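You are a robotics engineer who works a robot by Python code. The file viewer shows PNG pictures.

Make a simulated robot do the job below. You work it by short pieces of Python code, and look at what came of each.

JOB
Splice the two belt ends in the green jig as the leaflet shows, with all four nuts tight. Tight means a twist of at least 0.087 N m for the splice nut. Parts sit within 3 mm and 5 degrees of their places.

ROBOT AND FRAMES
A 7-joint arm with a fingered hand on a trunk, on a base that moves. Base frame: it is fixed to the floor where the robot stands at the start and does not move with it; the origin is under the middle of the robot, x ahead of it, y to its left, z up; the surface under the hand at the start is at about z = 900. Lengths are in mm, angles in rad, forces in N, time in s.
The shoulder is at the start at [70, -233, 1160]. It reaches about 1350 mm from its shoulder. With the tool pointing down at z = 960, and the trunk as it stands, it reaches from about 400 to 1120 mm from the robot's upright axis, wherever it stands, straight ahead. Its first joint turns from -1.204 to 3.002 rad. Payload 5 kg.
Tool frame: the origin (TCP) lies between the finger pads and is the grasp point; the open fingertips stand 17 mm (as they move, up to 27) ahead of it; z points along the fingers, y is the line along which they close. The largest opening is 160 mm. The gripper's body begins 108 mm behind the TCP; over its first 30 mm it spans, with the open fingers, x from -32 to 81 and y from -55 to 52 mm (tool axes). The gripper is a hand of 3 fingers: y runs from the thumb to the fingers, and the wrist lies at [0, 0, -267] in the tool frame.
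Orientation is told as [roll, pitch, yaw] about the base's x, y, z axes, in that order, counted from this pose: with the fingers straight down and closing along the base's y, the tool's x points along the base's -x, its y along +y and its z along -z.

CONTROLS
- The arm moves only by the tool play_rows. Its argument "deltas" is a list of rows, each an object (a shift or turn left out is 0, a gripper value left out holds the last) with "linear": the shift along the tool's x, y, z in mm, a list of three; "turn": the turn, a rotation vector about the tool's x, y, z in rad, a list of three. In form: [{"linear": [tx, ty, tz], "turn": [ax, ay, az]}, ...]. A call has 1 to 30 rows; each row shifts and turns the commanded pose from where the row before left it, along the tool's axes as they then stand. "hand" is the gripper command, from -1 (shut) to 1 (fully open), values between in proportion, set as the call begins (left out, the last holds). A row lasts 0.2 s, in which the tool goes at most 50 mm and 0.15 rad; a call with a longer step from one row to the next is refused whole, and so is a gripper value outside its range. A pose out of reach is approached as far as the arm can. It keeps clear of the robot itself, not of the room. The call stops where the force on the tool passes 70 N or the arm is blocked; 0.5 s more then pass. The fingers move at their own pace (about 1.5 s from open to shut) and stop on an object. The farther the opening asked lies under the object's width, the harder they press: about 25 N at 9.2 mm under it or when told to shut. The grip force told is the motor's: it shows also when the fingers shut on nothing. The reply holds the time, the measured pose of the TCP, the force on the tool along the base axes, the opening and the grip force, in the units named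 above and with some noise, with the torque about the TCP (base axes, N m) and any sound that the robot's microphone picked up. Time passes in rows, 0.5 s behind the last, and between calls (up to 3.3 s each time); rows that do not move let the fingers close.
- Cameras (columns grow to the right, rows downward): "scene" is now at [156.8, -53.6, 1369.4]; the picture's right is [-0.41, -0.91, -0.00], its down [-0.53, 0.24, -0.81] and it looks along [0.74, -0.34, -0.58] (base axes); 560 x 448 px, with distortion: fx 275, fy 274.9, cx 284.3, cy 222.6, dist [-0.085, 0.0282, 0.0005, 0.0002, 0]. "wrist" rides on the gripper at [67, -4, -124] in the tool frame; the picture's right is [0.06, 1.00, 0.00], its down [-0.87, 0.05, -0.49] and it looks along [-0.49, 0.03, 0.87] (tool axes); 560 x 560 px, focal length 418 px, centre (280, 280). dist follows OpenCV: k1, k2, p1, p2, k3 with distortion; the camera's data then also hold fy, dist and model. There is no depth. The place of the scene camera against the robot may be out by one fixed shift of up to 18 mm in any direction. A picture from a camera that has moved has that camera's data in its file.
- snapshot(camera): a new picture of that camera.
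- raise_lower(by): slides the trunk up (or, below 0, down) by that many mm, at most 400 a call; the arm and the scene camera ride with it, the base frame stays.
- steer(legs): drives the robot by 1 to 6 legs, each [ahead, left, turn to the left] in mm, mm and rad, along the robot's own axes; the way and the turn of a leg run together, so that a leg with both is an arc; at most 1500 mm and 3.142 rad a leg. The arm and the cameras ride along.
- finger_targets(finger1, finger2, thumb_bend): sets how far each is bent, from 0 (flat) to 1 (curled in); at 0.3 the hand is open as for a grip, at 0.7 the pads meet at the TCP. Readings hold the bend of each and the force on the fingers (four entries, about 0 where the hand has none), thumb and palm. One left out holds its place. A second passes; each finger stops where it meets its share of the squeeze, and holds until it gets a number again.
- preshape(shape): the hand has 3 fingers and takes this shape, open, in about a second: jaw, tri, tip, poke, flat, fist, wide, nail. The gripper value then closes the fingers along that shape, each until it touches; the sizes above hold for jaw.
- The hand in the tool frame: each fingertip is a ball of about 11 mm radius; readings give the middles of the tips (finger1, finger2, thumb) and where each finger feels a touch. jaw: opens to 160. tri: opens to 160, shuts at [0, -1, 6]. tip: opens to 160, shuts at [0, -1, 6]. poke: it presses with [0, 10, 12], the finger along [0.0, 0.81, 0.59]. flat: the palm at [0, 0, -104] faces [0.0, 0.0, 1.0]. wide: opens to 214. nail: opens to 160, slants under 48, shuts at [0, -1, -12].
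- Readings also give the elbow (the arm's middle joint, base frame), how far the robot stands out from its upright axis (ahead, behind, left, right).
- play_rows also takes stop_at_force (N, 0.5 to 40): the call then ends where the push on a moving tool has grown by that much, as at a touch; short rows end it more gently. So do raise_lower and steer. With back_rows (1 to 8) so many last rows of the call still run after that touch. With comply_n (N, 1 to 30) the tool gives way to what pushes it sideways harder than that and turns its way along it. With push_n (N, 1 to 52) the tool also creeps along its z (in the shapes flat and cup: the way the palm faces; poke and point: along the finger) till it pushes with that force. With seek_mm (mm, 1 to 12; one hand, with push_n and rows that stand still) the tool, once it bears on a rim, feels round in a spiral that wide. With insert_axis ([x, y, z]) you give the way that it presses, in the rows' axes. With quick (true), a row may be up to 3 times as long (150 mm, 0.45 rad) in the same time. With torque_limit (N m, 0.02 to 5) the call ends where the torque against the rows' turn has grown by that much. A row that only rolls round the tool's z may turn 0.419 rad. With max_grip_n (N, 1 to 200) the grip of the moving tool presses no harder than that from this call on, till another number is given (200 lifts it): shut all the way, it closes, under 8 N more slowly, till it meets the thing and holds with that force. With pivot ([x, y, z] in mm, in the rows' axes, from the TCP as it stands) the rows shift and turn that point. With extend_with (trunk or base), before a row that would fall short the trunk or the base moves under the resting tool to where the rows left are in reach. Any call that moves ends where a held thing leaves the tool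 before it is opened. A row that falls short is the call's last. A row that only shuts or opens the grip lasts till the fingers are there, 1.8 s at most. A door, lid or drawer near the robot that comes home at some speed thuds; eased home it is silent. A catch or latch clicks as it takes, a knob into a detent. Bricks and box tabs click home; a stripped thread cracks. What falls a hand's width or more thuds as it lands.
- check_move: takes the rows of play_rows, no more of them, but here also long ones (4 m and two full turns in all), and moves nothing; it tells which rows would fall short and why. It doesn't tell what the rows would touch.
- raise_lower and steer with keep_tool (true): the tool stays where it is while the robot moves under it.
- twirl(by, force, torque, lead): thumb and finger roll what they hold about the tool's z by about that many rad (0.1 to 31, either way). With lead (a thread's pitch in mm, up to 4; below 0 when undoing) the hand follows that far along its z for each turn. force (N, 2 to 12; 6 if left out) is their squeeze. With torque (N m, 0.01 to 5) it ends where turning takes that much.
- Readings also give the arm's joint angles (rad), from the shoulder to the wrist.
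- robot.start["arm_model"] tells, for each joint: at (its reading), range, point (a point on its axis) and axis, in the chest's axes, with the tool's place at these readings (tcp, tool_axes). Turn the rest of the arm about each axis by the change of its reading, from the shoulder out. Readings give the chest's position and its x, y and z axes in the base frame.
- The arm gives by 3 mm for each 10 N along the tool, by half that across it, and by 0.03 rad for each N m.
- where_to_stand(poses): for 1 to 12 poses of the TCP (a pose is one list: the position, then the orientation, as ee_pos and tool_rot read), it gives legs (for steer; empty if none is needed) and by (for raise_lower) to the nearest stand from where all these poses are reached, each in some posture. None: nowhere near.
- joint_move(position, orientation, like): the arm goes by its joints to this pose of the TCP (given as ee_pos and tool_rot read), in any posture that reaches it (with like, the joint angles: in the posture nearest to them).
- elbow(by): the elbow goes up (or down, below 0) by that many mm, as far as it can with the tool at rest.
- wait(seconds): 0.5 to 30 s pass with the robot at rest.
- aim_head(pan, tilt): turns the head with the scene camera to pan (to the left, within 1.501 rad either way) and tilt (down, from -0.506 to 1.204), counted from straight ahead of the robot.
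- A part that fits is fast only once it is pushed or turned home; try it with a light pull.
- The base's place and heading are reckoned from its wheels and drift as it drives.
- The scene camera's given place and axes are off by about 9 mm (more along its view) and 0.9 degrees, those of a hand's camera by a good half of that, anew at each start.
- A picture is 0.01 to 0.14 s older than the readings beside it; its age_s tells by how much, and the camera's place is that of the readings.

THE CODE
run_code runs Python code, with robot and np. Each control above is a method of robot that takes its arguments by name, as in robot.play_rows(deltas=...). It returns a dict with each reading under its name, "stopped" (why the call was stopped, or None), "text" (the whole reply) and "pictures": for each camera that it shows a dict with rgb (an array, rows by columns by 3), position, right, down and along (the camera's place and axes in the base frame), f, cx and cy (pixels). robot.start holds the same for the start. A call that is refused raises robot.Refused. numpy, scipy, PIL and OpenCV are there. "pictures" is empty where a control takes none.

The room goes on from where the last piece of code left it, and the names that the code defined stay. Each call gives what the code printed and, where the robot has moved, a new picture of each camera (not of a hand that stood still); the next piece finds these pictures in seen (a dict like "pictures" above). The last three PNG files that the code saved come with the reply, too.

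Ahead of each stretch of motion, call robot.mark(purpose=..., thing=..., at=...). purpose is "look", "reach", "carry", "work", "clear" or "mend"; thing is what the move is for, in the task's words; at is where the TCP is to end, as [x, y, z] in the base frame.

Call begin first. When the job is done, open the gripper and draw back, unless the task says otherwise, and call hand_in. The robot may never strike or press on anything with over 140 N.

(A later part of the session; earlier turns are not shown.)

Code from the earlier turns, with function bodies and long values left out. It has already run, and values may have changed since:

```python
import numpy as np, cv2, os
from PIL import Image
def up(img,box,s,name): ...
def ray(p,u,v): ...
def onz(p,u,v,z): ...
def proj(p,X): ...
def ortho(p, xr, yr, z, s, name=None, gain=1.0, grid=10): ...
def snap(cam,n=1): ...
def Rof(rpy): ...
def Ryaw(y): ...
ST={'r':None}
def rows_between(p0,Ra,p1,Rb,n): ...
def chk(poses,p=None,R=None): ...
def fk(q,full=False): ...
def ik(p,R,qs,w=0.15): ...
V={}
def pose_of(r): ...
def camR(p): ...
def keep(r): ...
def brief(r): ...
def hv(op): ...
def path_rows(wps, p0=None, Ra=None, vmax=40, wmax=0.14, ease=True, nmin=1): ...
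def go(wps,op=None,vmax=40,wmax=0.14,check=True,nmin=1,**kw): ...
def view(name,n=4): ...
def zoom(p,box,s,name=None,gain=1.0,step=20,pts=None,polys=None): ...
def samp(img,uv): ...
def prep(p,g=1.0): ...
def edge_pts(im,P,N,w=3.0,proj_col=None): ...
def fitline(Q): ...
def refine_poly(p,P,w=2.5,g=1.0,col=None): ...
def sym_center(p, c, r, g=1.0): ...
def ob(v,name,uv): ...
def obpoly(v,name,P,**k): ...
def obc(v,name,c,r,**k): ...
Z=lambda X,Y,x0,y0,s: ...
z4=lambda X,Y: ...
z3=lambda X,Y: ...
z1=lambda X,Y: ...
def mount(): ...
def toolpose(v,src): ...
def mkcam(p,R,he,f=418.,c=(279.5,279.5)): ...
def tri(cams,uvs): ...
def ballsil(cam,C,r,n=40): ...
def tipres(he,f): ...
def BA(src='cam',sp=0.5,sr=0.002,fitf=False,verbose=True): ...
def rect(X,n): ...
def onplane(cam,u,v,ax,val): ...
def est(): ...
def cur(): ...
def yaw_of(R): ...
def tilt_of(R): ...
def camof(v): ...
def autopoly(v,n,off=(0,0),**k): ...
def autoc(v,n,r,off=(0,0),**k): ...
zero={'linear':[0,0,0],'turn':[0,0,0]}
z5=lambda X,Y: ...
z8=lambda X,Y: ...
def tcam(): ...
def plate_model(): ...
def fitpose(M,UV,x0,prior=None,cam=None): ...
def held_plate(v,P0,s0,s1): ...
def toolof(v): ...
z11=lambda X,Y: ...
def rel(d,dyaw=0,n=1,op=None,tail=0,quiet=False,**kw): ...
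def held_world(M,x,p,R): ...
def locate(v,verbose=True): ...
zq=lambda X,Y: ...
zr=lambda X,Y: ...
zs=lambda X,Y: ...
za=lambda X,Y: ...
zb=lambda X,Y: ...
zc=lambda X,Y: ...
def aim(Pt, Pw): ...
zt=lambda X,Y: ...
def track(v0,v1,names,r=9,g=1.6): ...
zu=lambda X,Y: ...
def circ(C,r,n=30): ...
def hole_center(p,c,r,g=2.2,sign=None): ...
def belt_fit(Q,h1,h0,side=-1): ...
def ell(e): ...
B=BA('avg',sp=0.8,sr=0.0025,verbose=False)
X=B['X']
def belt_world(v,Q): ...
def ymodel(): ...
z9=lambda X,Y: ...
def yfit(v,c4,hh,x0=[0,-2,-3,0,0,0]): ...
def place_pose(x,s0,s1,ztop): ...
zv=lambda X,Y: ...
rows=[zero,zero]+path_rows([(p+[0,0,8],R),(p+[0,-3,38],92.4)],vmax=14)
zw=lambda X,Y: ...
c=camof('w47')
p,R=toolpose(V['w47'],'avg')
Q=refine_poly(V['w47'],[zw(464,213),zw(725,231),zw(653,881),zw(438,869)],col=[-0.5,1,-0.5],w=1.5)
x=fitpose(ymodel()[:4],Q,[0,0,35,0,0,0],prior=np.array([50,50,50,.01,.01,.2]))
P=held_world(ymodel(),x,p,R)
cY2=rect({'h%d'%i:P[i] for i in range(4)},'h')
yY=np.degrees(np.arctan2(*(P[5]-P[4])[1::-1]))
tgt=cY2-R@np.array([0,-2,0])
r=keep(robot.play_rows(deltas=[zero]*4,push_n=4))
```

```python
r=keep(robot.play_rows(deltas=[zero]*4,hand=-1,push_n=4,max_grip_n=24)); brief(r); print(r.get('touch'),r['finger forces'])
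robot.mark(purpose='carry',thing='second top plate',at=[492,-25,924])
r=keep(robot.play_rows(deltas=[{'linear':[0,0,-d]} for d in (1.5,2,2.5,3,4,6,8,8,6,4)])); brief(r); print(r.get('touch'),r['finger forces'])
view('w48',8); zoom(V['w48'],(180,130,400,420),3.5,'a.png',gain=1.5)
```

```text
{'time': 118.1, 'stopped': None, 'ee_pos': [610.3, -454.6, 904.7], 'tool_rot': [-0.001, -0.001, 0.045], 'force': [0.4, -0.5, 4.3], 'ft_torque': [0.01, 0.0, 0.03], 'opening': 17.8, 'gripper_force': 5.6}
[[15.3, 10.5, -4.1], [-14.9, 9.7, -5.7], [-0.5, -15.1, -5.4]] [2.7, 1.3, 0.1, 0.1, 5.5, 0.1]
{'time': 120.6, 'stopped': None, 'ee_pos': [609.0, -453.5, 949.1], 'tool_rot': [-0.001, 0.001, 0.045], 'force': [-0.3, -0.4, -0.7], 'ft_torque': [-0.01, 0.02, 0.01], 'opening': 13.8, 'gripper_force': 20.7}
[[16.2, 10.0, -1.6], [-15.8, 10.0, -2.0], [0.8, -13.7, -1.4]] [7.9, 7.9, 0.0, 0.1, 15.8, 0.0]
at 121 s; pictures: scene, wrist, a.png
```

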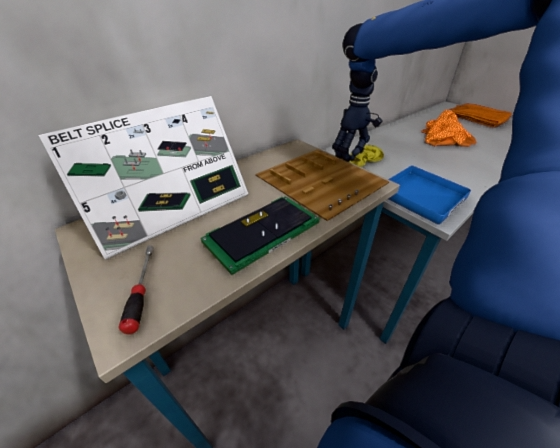

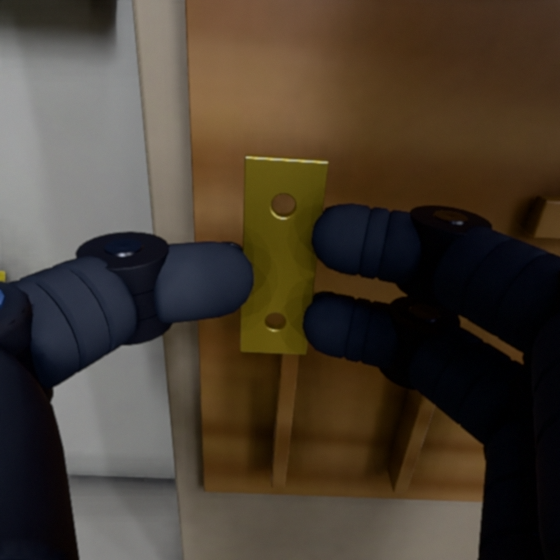

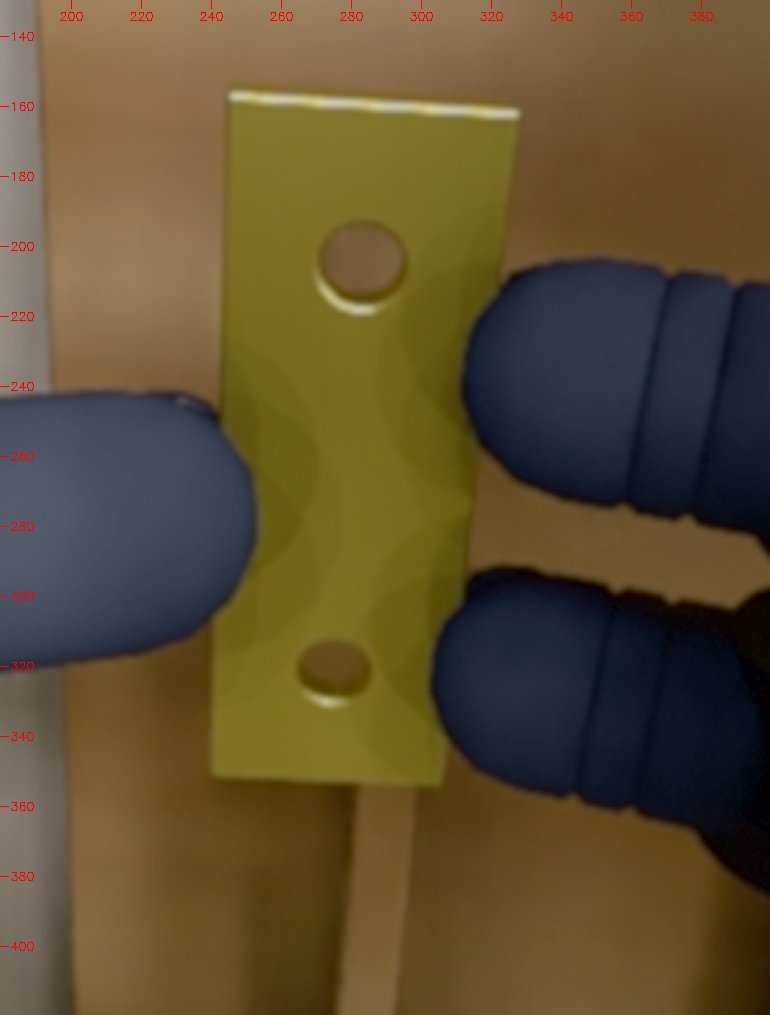

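```python
UV=np.array([z9(227,92),z9(521,110),z9(441,787),z9(211,775),z9(362,263),z9(334,671)])
xY=fitpose(ymodel(),UV,[0,-2,-3,0,0,0],prior=np.array([50,50,50,.02,.02,.2]))
xl=xY.copy(); xl[3:5]=0
pt,Rt=place_pose(xl,X['tQ0'],X['tQ1'],949); print(pt,yaw_of(Rt))
go([([595,-410,965],12),([pt[0]+8,-60,962],88),([pt[0],pt[1]-3,957],Rt),(pt,Rt)],vmax=35)
view('w49',12); print(ST['r'].get('touch'))
c=camof('w49')
zoom(V['w49'],(30,120,350,400),3.8,'a.png',gain=1.5,pts=proj(c,np.array([X[n] for n in ['tP1','tQ1','tP0','tQ0']])))
zoom(V['w49'],(264,186,304,226),16,'c.png',gain=2.5,step=5,polys=[proj(c,circ(X['tQ0'],2.2))])
zoom(V['w49'],(50,420,350,490),4,'b.png',gain=2,step=10,pts=proj(c,np.array([X[n] for n in ['j2','j3','J2','J3']])))
```

```text
pose [-0.52 -1.22 -1.98] [-0.18 -0.49 -0.1 ] res [-0.  -0.3 -0.1 -0.1 -0.1 -0.   0.   0.1  0.2  0.7  0.  -0.3]
[493.07439323 -25.38092658 947.0225121 ] 92.3040324332697
{'time': 124.1, 'stopped': None, 'ee_pos': [494.7, -25.6, 946.5], 'tool_rot': [0.0, -0.004, 1.608], 'force': [-0.6, 0.4, -0.6], 'ft_torque': [0.03, -0.01, 0.0], 'opening': 13.0, 'gripper_force': 23.5}
[[15.7, 10.4, -1.8], [-16.0, 9.9, -1.7], [-0.2, -14.2, -0.8]]
at 124 s; pictures: scene, wrist, a.png, c.png, b.png
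```

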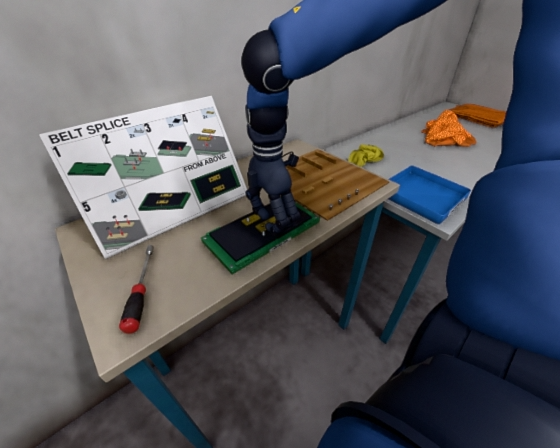

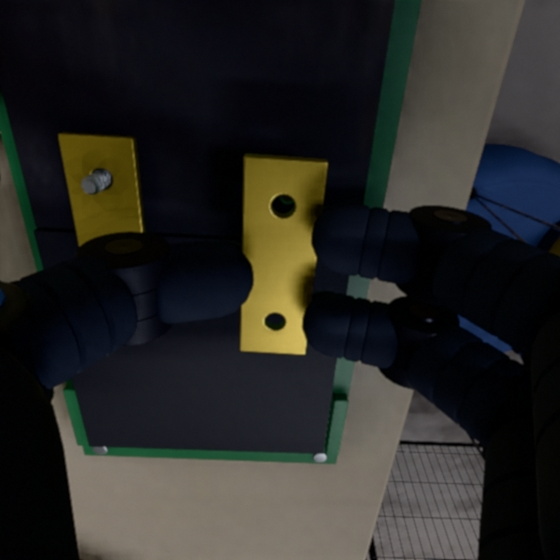

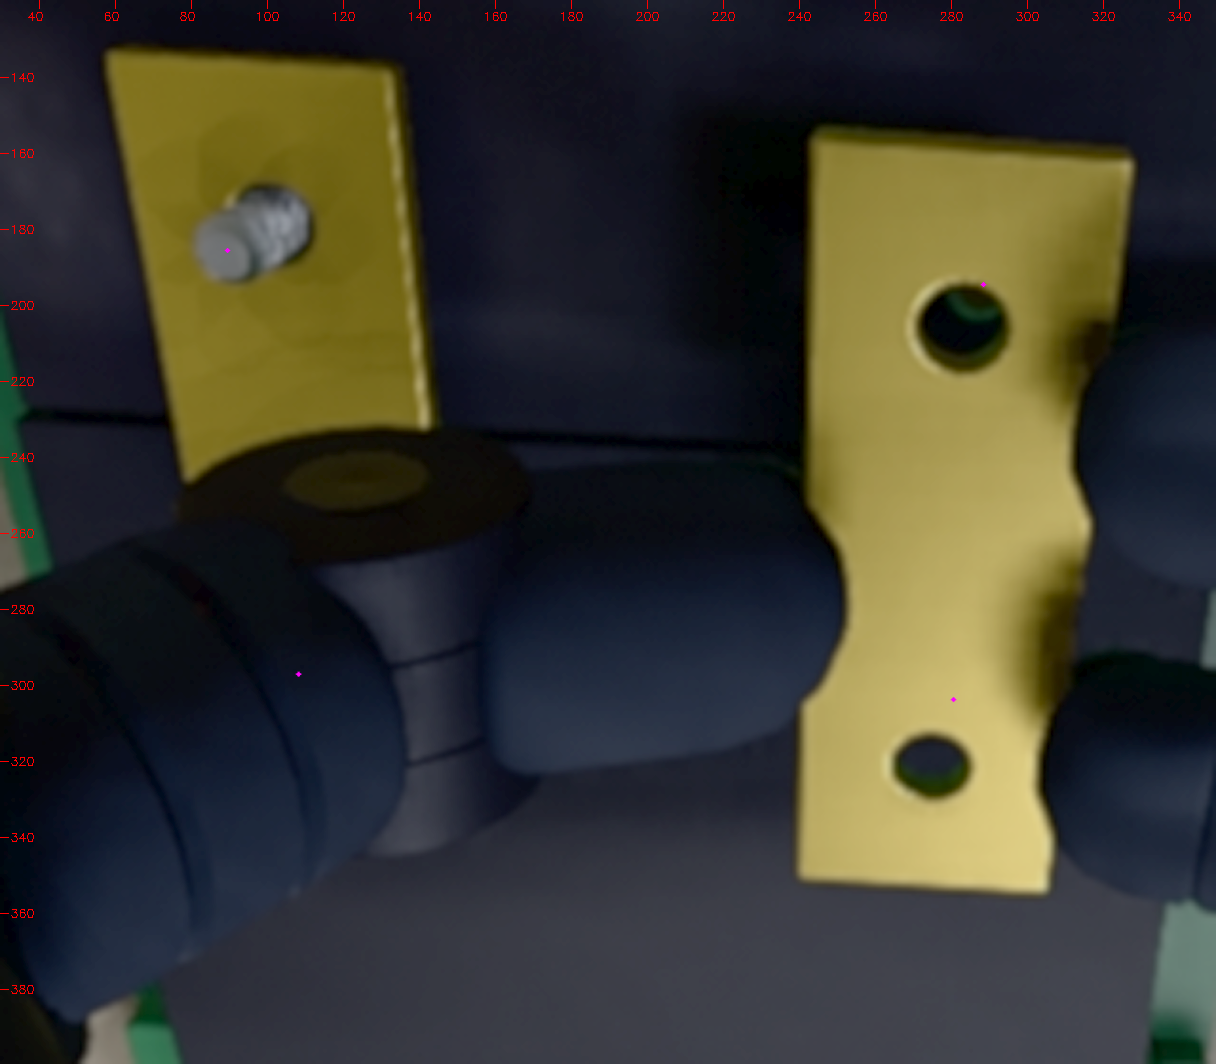

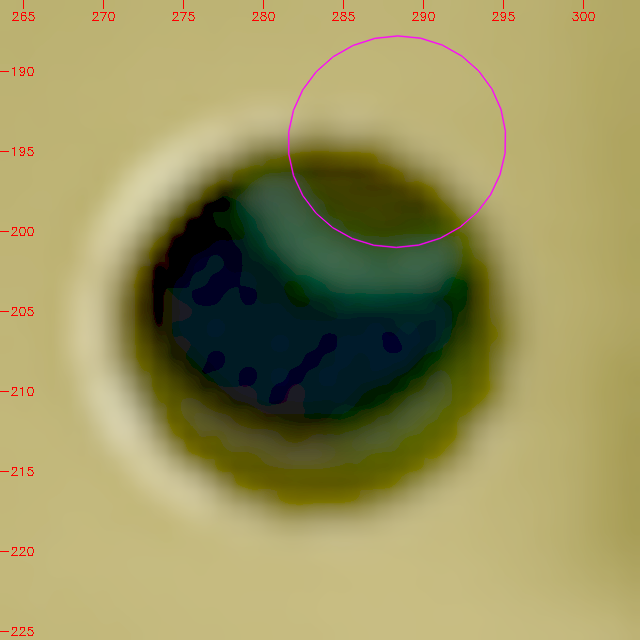

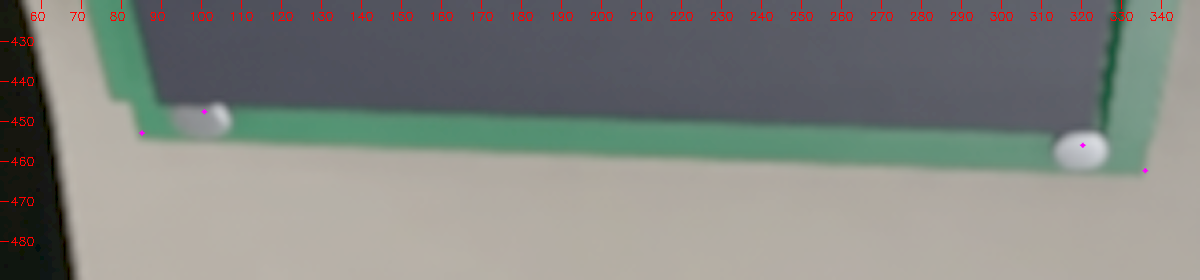

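```python
zv=lambda X,Y:Z(X,Y,30,120,3.8); zy=lambda X,Y:Z(X,Y,50,420,4)
xY=yfit('w49',[zv(811,138),zv(1136,163),zv(1048,893),zv(798,880)],[zv(963,328),zv(932,766)],xY)
ob('w49','tP0',zv(224,255)); ob('w49','tQ0',(287.8,195.0)); ob('w49','j2',zy(1081,150)); ob('w49','j3',zy(202,118)); ob('w49','J3',zy(139,137)); ob('w49','J2',zy(1144,174))
p,R=locate('w49'); Hw=held_world(ymodel(),xY,p,R); e0=X['tQ0']-Hw[4]; e1=X['tQ1']-Hw[5]; print(e0,e1,Hw[:4,2])
dyaw=np.degrees((e0[0]-e1[0])/42); print(dyaw)
d=(e0+e1)/2
rel([d[0]*0.9,d[1]*0.8,d[2]+6.3],dyaw*0.7,n=2)
view('w50',12)
track('w49','w50',['tP0','j2','j3','J3'],r=7)
p,R=locate('w50'); Hw=held_world(ymodel(),xY,p,R); e0=X['tQ0']-Hw[4]; e1=X['tQ1']-Hw[5]; print(e0,e1,Hw[:4,2])
c=B['cams']['w50']
zoom(V['w50'],(264,186,304,226),16,'c.png',gain=2.5,step=5,polys=[proj(c,circ(X['tQ0'],2.2))])
```

```text
((283.10894775390625, 205.92434692382812), (23.293601989746094, 24.334632873535156), 91.25720977783203) ((274.8755798339844, 321.1017761230469), (16.765338897705078, 20.58177375793457), 96.9597396850586)
pose [-0.29 -1.36 -3.01] [-0.83  0.79 -0.15] res [ 0.4  0.2 -0.  -0.8 -0.   0.   0.  -0.3 -0.3  0.4 -0.1  0.3]
locate w49 [-0.14 -0.21 -0.4 ] [-0.0012  0.0007 -0.0004] res {'tP0': [-0.1, -0.2], 'tQ0': [0.0, 0.4], 'j2': [0.2, -0.2], 'j3': [-0.1, -0.4], 'J3': [0.0, 0.2], 'J2': [0.1, 0.1]} 
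 tool [494.76 -25.36 945.88] 92.06 [ 0.0009 -0.0034]
[ -1.77983046   0.25608581 -11.77609658] [ -1.91159876   0.19834199 -11.35378149] [949.06681619 949.43639707 948.7137468  948.34416593]
0.1797563647606602
{'time': 124.8, 'stopped': None, 'ee_pos': [492.5, -24.7, 941.0], 'tool_rot': [0.0, -0.003, 1.61], 'force': [0.4, -1.0, 0.1], 'ft_torque': [-0.02, 0.03, 0.01], 'opening': 13.0, 'gripper_force': 24.2}
track {'tP0': [-0.4, 2.2, 0.32], 'j2': [-0.2, 1.5, 0.11], 'j3': [-0.3, 1.9, 0.09], 'J3': [-0.5, 1.4, 0.04]}
locate w50 [-0.01 -0.65 -0.46] [-0.0006  0.0002  0.0003] res {'tP0': [-0.0, 0.0], 'j2': [0.1, -0.0], 'j3': [-0.2, -0.6], 'J3': [0.2, 0.4]} 
 tool [493.17 -24.36 941.34] 92.19 [ 0.0019 -0.0024]
[-0.24085222 -0.75791789 -7.25788009] [-0.27645829 -0.81135556 -6.79221629] [944.551426   944.94425343 944.1493553  943.75652787]
at 125 s; pictures: scene, wrist, a.png, c.png
```

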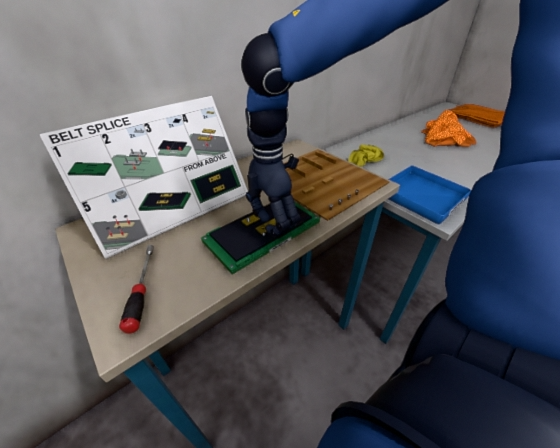

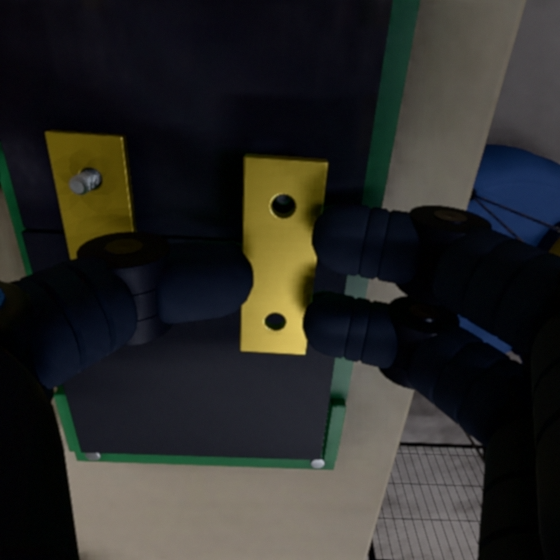

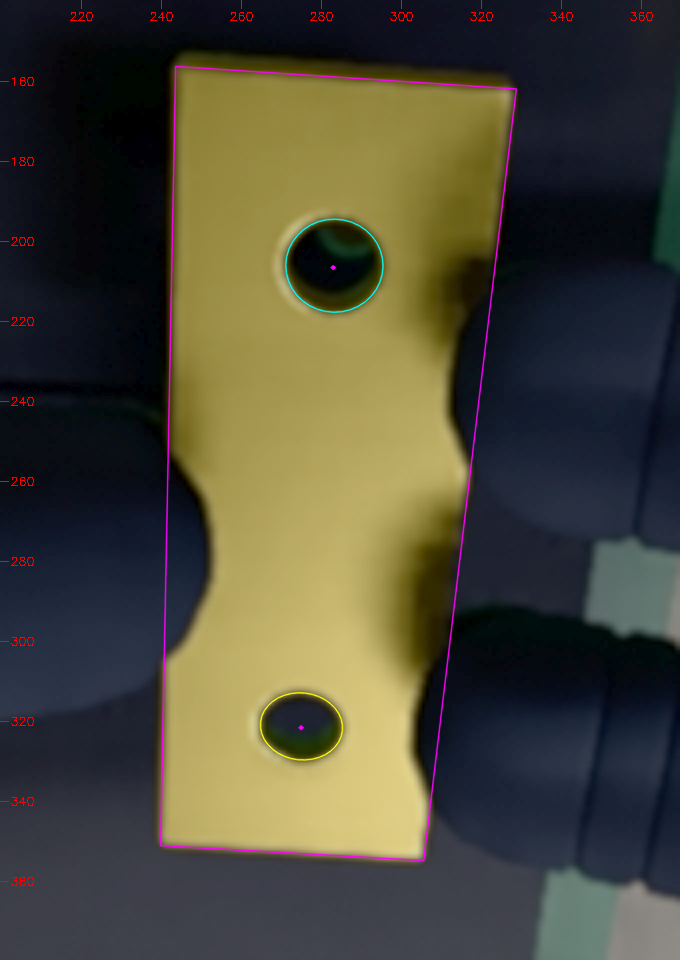

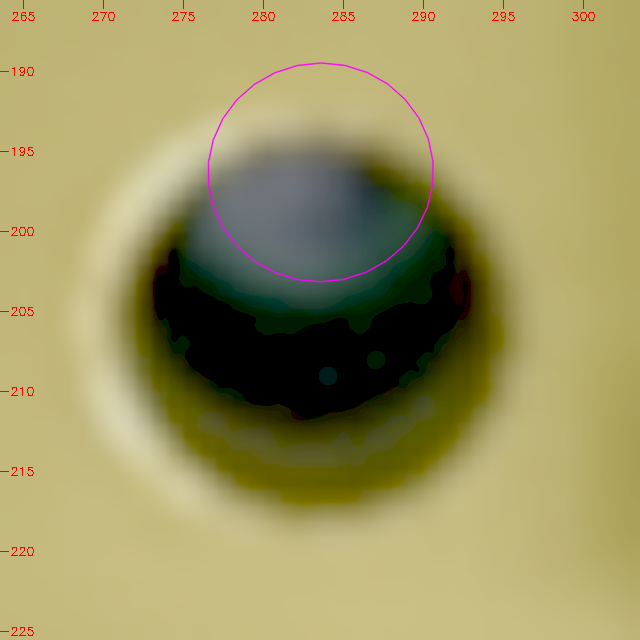

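```python
p,R=est()
rows=[{'linear':(R.T@np.array([-0.15,-0.5,-1.5])).tolist()}]+[{'linear':(R.T@np.array([0,0,-d])).tolist()} for d in (1,1,1.2,1.5,2,2.5,2.5,2,1.5,1.2,1.2,1.2,1.2)]
r=keep(robot.play_rows(deltas=rows,stop_at_force=3.5)); print(r['text'])
view('w51',6); zoom(V['w51'],(30,120,350,400),3.5,'a.png',gain=1.5)
```

```text
time: 127.5
ee_pos: [492.7, -25.2, 925.6]
tool_rot: [0.0, -0.003, 1.61]
force: [0.5, -0.8, 1.3]
ft_torque: [-0.02, -0.01, 0.02]
opening: 12.9
gripper_force: 24.2
shape: nail
bend: [0.72, 0.72, 0.56]
finger forces: [10.6, 10.2, 0.0, 0.0, 21.8, 0.0]
fingertips: [[15.3, 16.8, -11.7], [-15.2, 17.4, -11.0], [0.3, -21.4, -12.0]]
touch: [[16.5, 9.3, -2.0], [-15.9, 9.6, -2.0], [-0.3, -13.9, -1.0]]
joint angles: [-0.457, 2.342, 0.389, 2.323, -0.951, 0.349, -0.412]
elbow: [222.0, -285.9, 1504.2]
joints allow a turn about the tool's z of: [3.316, -2.618]
trunk travel left (down, up): [-549.0, 391.0]
robot x, y, heading: [-61.3, 343.5, -0.001]
stands out: [638.0, 280.0, 280.0, 731.0]
chest position: [-55.0, 335.8, 1158.8]
chest axes: [[1.0, 0.0016, -0.0031], [-0.0016, 1.0, 0.0047], [0.0031, -0.0047, 1.0]]
head pan, tilt: [-0.681, 0.682]
stopped in row 11: the force on the tool changed by as much as was asked; the commanded pose now lies on the row's line, as far along as the tool got
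at 128 s; pictures: scene, wrist, a.png
```

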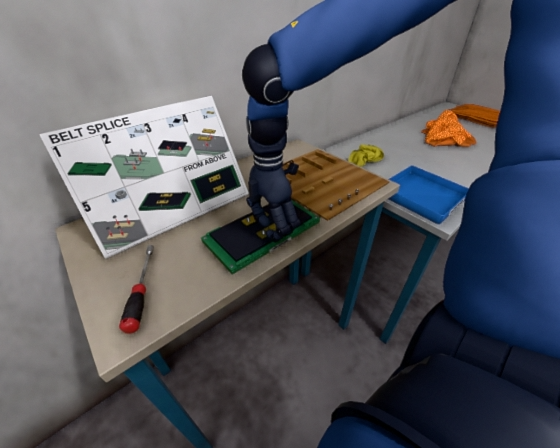

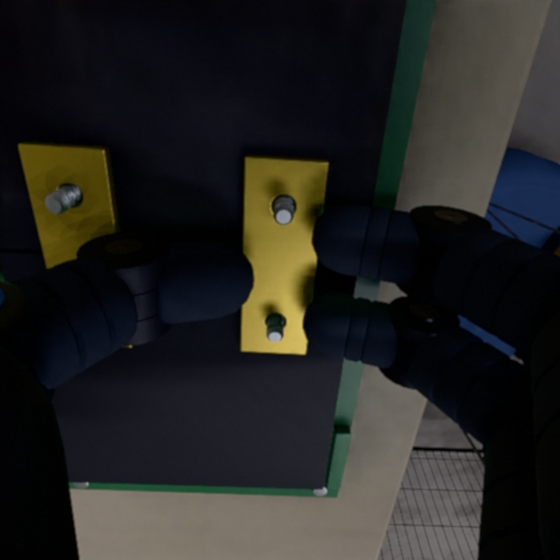

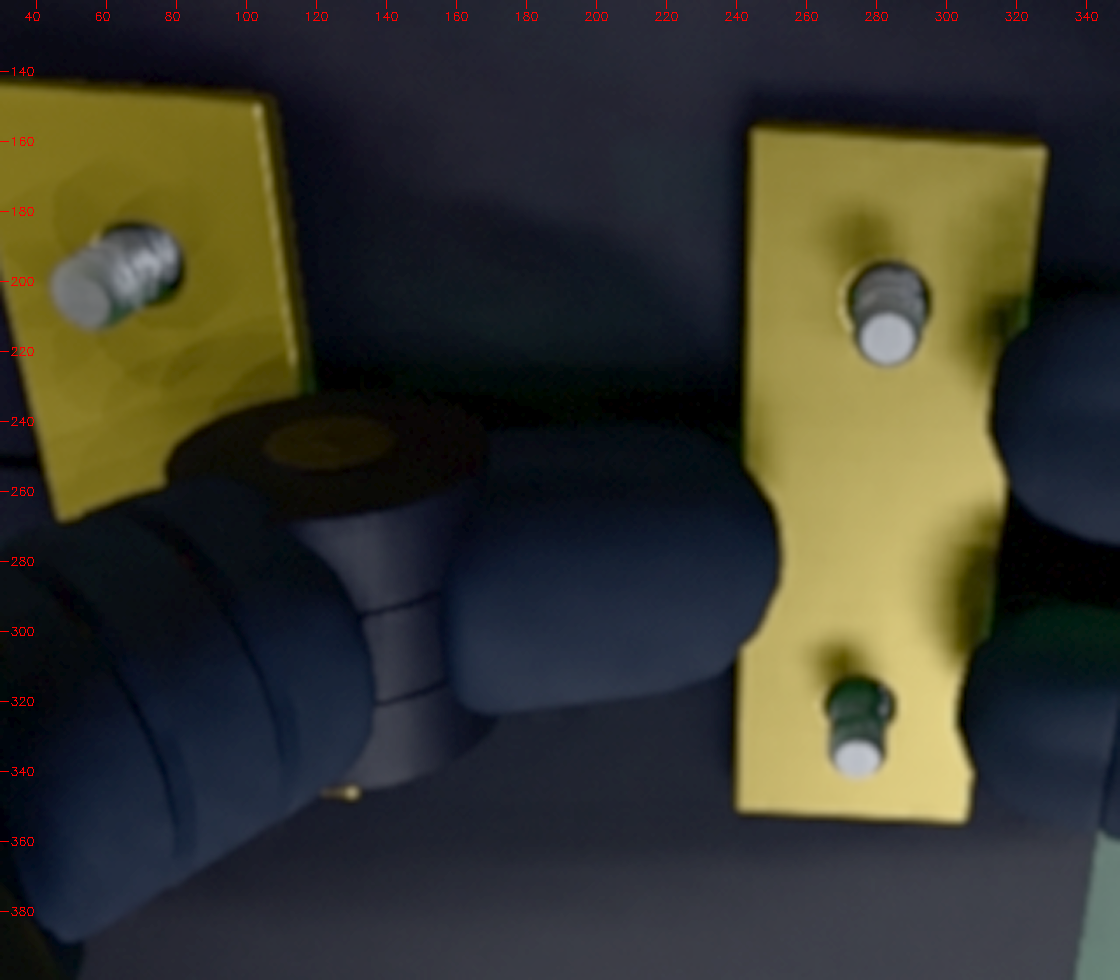

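```python
robot.mark(purpose='clear',thing='second top plate',at=[493,-30,970])
p,R=est()
rows=[zero,zero]+path_rows([(p+[0,0,8],R),(p+[0,-4,45],92.4)],vmax=16)
r=keep(robot.play_rows(deltas=rows,hand=hv(28))); brief(r)
view('w52',10)
zoom(V['w52'],(60,90,380,340),3.8,'a.png',gain=1.5)
robot.mark(purpose='reach',thing='first nut',at=[480,-224,925])
r=keep(robot.preshape(shape='tip')); print(r['text'])
view('w53',10)
print([ (n,X[n].round(1)) for n in ['n1','n2','n3','n4']])
```

```text
{'time': 130.2, 'stopped': None, 'ee_pos': [491.7, -28.2, 969.6], 'tool_rot': [0.0, -0.004, 1.619], 'force': [-0.3, 0.9, -0.9], 'ft_torque': [0.0, -0.04, -0.03], 'opening': 28.3, 'gripper_force': 0.1}
time: 131.1
ee_pos: [491.4, -28.5, 970.0]
tool_rot: [0.0, -0.004, 1.619]
force: [0.5, 0.0, 0.4]
ft_torque: [-0.01, -0.03, -0.02]
opening: 150.9
gripper_force: 0.1
shape: tip
bend: [0.32, 0.32, 0.33]
finger forces: [0.0, 0.0, 0.0, 0.1, 0.0, 0.0]
fingertips: [[15.0, 86.8, 6.2], [-15.2, 86.4, 6.9], [0.2, -88.3, 5.2]]
joint angles: [-0.372, 2.346, 0.391, 2.309, -0.988, 0.438, -0.442]
elbow: [189.2, -282.5, 1520.6]
trunk travel left (down, up): [-549.0, 391.0]
robot x, y, heading: [-61.3, 343.5, -0.001]
stands out: [653.0, 280.0, 280.0, 730.0]
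chest position: [-55.3, 335.8, 1158.8]
chest axes: [[1.0, 0.0016, -0.0028], [-0.0016, 1.0, 0.0047], [0.0028, -0.0047, 1.0]]
head pan, tilt: [-0.681, 0.682]
[('n1', array([ 480.2, -225.4,  919.3])), ('n2', array([ 482.1, -265.3,  919.3])), ('n3', array([ 483.9, -305.4,  919.3])), ('n4', array([ 485.6, -345.4,  919.3]))]
at 131 s; pictures: scene, wrist, a.png
```

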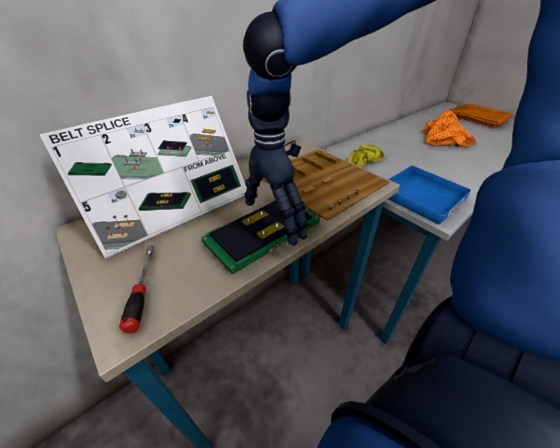

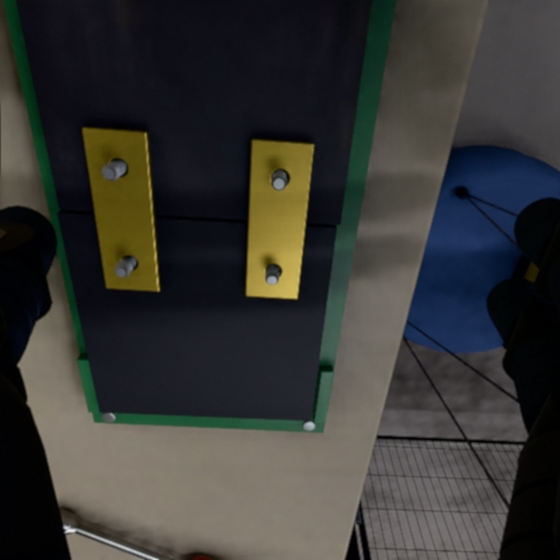

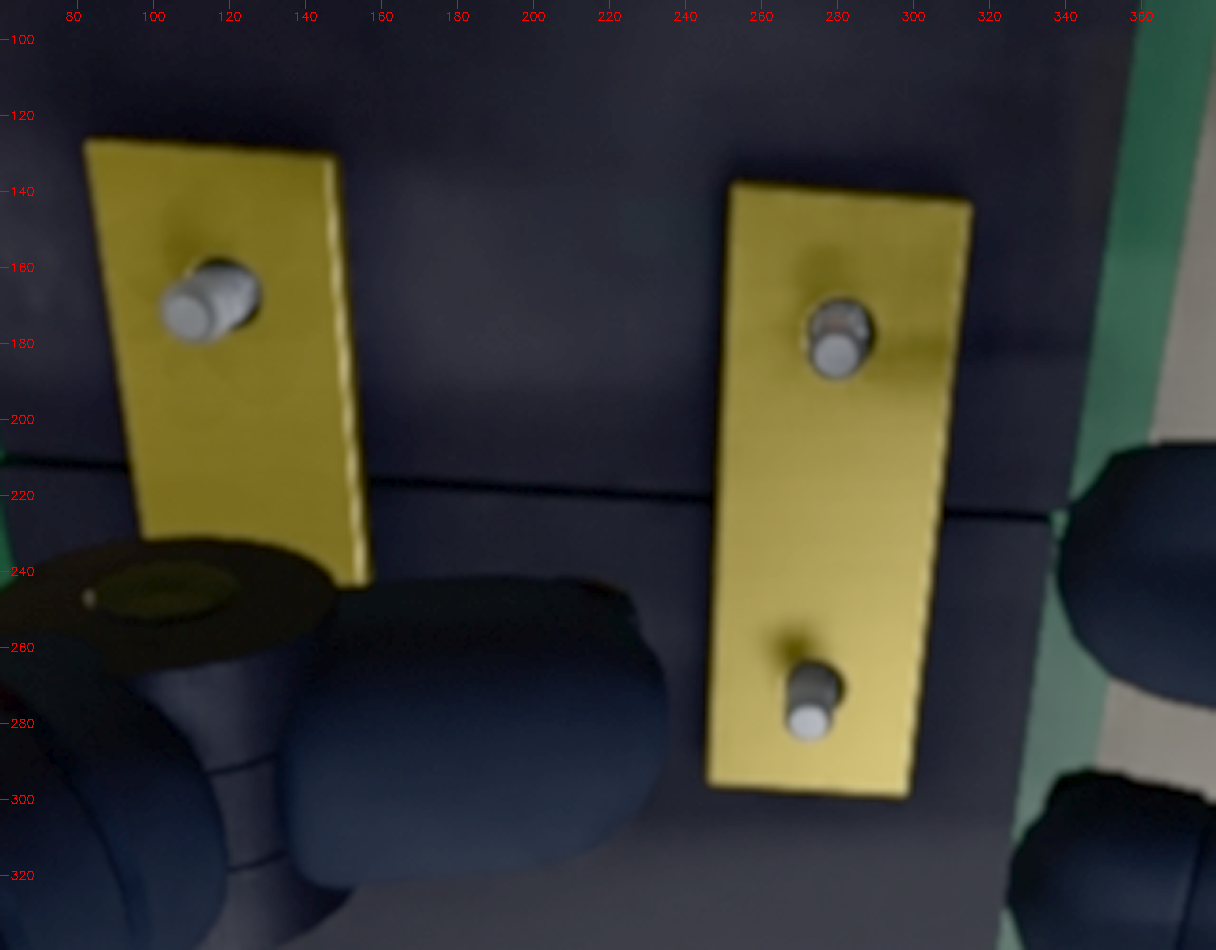

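```python
go([([484,-200,975],92.4),([480.2,-228,958],92.4)],op=10,vmax=25)
view('w54',10); print(ST['r']['text'])
c=camof('w54')
ct=tcam()
zoom(V['w54'],(150,130,430,380),4,'a.png',gain=2,pts=proj(c,np.array([X[n] for n in ['n1','n2']])),polys=[ballsil(ct,np.array(t),10) for t in ST['r']['fingertips']])
```

```text
{'time': 133.7, 'stopped': None, 'ee_pos': [481.2, -229.3, 960.6], 'tool_rot': [-0.001, 0.005, 1.611], 'force': [0.2, 0.5, 0.5], 'ft_torque': [0.0, -0.01, 0.0], 'opening': 14.6, 'gripper_force': 0.0}
time: 133.7
ee_pos: [481.2, -229.3, 960.6]
tool_rot: [-0.001, 0.005, 1.611]
force: [0.2, 0.5, 0.5]
ft_torque: [0.0, -0.01, 0.0]
opening: 14.6
gripper_force: 0.0
shape: tip
bend: [0.67, 0.67, 0.66]
finger forces: [0.0, 0.0, 0.1, 0.0, 0.0, 0.0]
fingertips: [[14.9, 16.9, 7.4], [-15.5, 16.1, 5.9], [0.2, -21.4, 5.2]]
joint angles: [-0.126, 2.154, 0.031, 2.133, -1.152, 0.41, -0.909]
elbow: [88.8, -361.5, 1462.9]
joints allow a turn about the tool's z of: [3.84, -2.094]
trunk travel left (down, up): [-549.0, 391.0]
robot x, y, heading: [-61.3, 343.5, -0.001]
stands out: [614.0, 280.0, 280.0, 811.0]
chest position: [-55.8, 333.7, 1158.1]
chest axes: [[1.0, 0.0016, -0.0024], [-0.0016, 1.0, 0.0055], [0.0024, -0.0055, 1.0]]
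head pan, tilt: [-0.681, 0.682]
at 134 s; pictures: scene, wrist, a.png
```

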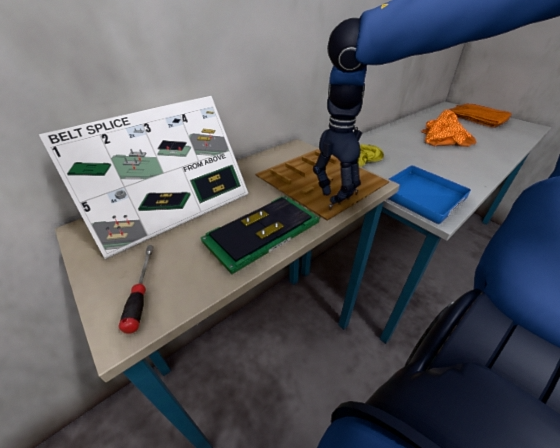

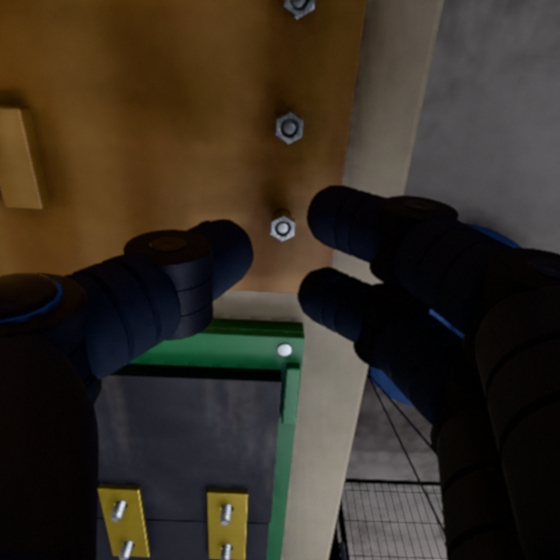

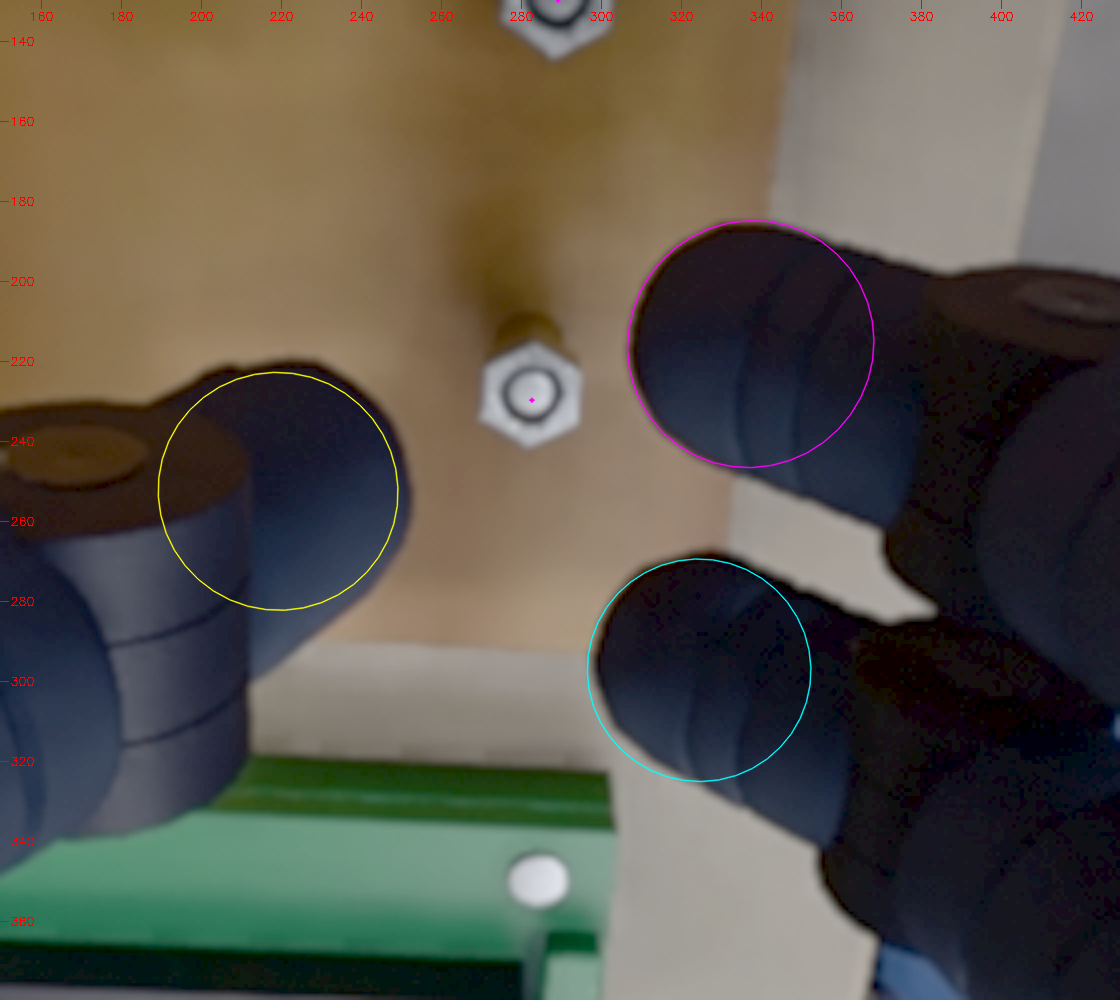

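```python
def hexpts(C,a,af=10.0):
    t=np.radians(a+30+60*np.arange(6)); return np.array(C)+af/np.sqrt(3)*np.stack([np.cos(t),np.sin(t),0*t],1)
view('w54',16)
a=zoom(V['w54'],(262,200,304,250),12,None,gain=1.6,step=5); b=zoom(V['w54'],(268,104,310,154),12,None,gain=1.6,step=5)
Image.fromarray(np.hstack([a,b])).save('a.png')
a=zoom(V['w18'],(48,380,98,430),10,None,gain=1.6,step=10); b=zoom(V['w18'],(138,385,188,435),10,None,gain=1.6,step=10)
a2=zoom(V['w10'],(480,145,540,195),10,None,gain=1.6,step=10); b2=zoom(V['w10'],(362,395,402,445),10,None,gain=1.6,step=10)
Image.fromarray(np.vstack([np.hstack([a,b]),np.hstack([a2,b2])])).save('b.png')
```

```text
at 134 s; pictures: a.png, b.png
```

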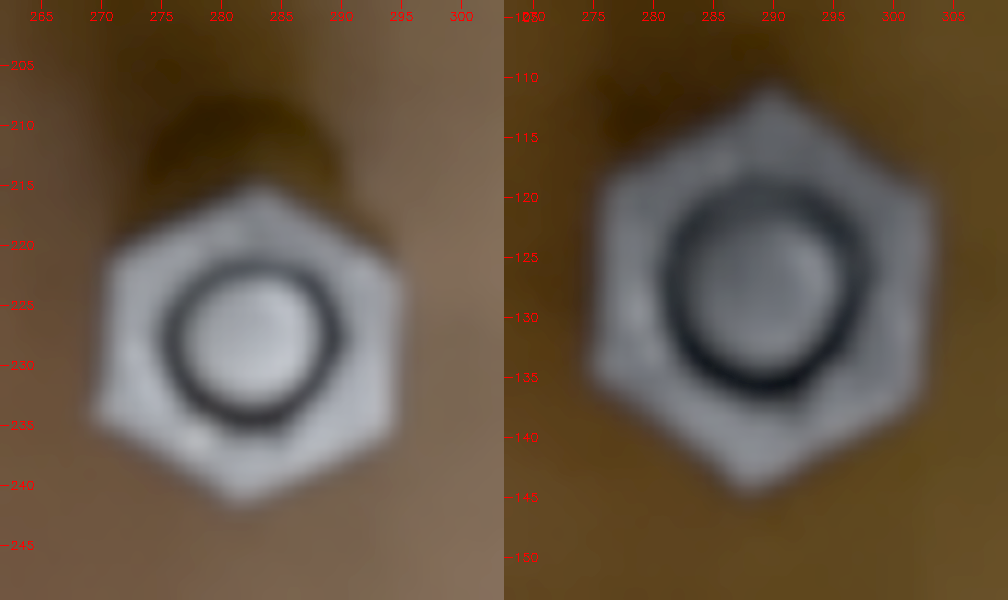

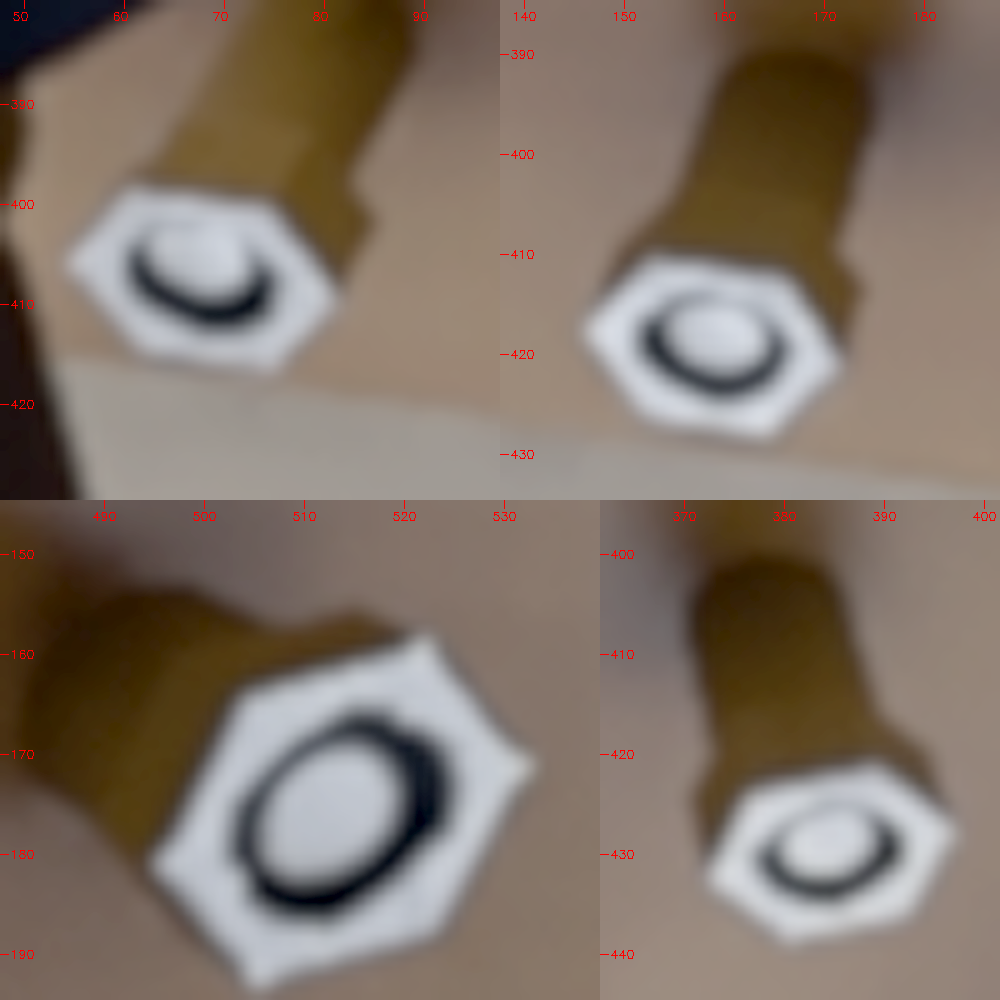

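```python
za=lambda X,Y:Z(X,Y,262,200,12); zb=lambda X,Y:Z(X-504,Y,268,104,12)
H1=np.array([za(*q) for q in [(258,178),(405,272),(398,430),(243,510),(88,420),(104,255)]])
H2=np.array([zb(*q) for q in [(770,80),(937,197),(922,402),(752,498),(583,380),(602,180)]])
ob('w54','n1',H1.mean(0)); ob('w54','n2',H2.mean(0)); obc('w54','j1',(284.5,350),9)
zc=lambda X,Y:Z(X,Y,150,130,4)
ob('w54','J1',zc(615,829))
for v,n,q in [('w18','n3',Z(203,279,48,380,10)),('w18','n4',Z(713-500,347,138,385,10)),('w10','n4',Z(343,812-500,480,145,10)),('w10','n1',Z(830-600,852-500,362,395,10))]: ob(v,n,q)
B=BA('avg',sp=0.8,sr=0.0025,verbose=False); X=B['X']
for n in ['n1','n2','n3','n4']: print(n,X[n].round(2))
def hexfit(v,H,z):
    P=np.array([onz(B['cams'][v],*q,z) for q in H]); c=P.mean(0); d=P-c
    ang=np.angle(np.sum((d[:,0]+1j*d[:,1])**6))/6
    print(c.round(2),'AF',(np.linalg.norm(d,axis=1).mean()*np.sqrt(3)).round(2),'flat normal',(np.degrees(ang)+30)%60); return c,(np.degrees(ang)+30)%60
hexfit('w54',H1,X['n1'][2]); hexfit('w54',H2,X['n1'][2])
H3=[Z(*q,48,380,10) for q in [(125,183),(275,198),(342,297),(280,378),(138,357),(62,263)]]; hexfit('w18',H3,X['n1'][2])
H4=[Z(a-500,b,138,385,10) for a,b in [(648,253),(785,268),(845,367),(775,440),(642,422),(580,330)]]; hexfit('w18',H4,X['n1'][2])
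def height(v,top,bot,z):
    c=B['cams'][v]; P=onz(c,*top,z); hs=np.arange(0,12,0.05); e=np.linalg.norm(proj(c,P-np.outer(hs,[0,0,1]))-bot,axis=1); return hs[e.argmin()],e.min().round(1)
zt_=X['n1'][2]
print(height('w18',Z(342,297,48,380,10),Z(377,220,48,380,10),zt_),height('w18',Z(345,367,138,385,10),Z(365,288,138,385,10),zt_),height('w10',Z(430,133,480,145,10),Z(355,103,480,145,10),zt_),height('w10',Z(103,382,362,395,10),Z(93,297,362,395,10),zt_))
print(B['D']['w54'],toolof('w54')[0])
```

```text
w54 j1 [284.7 349.8] [ 0.2 -0.2]
avg cost 108.3 he [-4.54 -2.04  0.82] [0.0066 0.0035 0.0018] sd [0.37 0.34 0.82] [0.0013 0.0014 0.0013] f 418.0
n1 [ 480.05 -225.54  919.62]
n2 [ 481.86 -265.58  919.64]
n3 [ 483.53 -305.74  919.67]
n4 [ 485.35 -345.53  919.62]
[ 480.06 -225.37  919.62] AF 10.68 flat normal 3.180713068397573
[ 481.86 -265.54  919.62] AF 10.57 flat normal 2.958644267174094
[ 483.19 -305.88  919.62] AF 10.71 flat normal 2.9342271218510234
[ 485.43 -345.37  919.62] AF 10.56 flat normal 3.6025851406788547
(np.float64(4.4), np.float64(0.6)) (np.float64(4.6000000000000005), np.float64(0.2)) (np.float64(4.65), np.float64(0.4)) (np.float64(4.800000000000001), np.float64(1.0))
[-1.59869670e-01  4.68459471e-01  7.24972458e-01  9.84848046e-04
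  3.85543388e-04 -7.41568778e-04] [ 480.77779203 -229.22667143  960.53001625]
at 134 s; pictures: none, as the robot has not moved
```

```python
PIN=np.array([7.8,0.0,0.0])
def nut_pose(n,yaw,z):
    R=Ryaw(np.radians(yaw)); t=X[n]-R@PIN; t[2]=z; return t,R
t,Rn=nut_pose('n1',124,934)
robot.mark(purpose='reach',thing='first nut',at=[float(t[0]),float(t[1]),924.])
go([(t+[0,0,8],Rn),(t,Rn)],vmax=12,op=14)
view('w55',12); print(ST['r']['fingertips'])
c=camof('w55'); ct=tcam()
zoom(V['w55'],(200,150,380,330),6,'a.png',gain=2,step=10,polys=[proj(c,hexpts(X['n1'],3))]+[ballsil(ct,np.array(t),10) for t in ST['r']['fingertips']])
```

```text
{'time': 135.4, 'stopped': None, 'ee_pos': [476.3, -218.1, 933.6], 'tool_rot': [-0.001, -0.001, 2.165], 'force': [-0.7, -0.1, 0.1], 'ft_torque': [0.0, 0.01, -0.02], 'opening': 13.6, 'gripper_force': 0.0}
[[15.5, 17.7, 6.1], [-15.3, 16.8, 5.5], [0.2, -18.9, 5.6]]
at 135 s; pictures: scene, wrist, a.png
```

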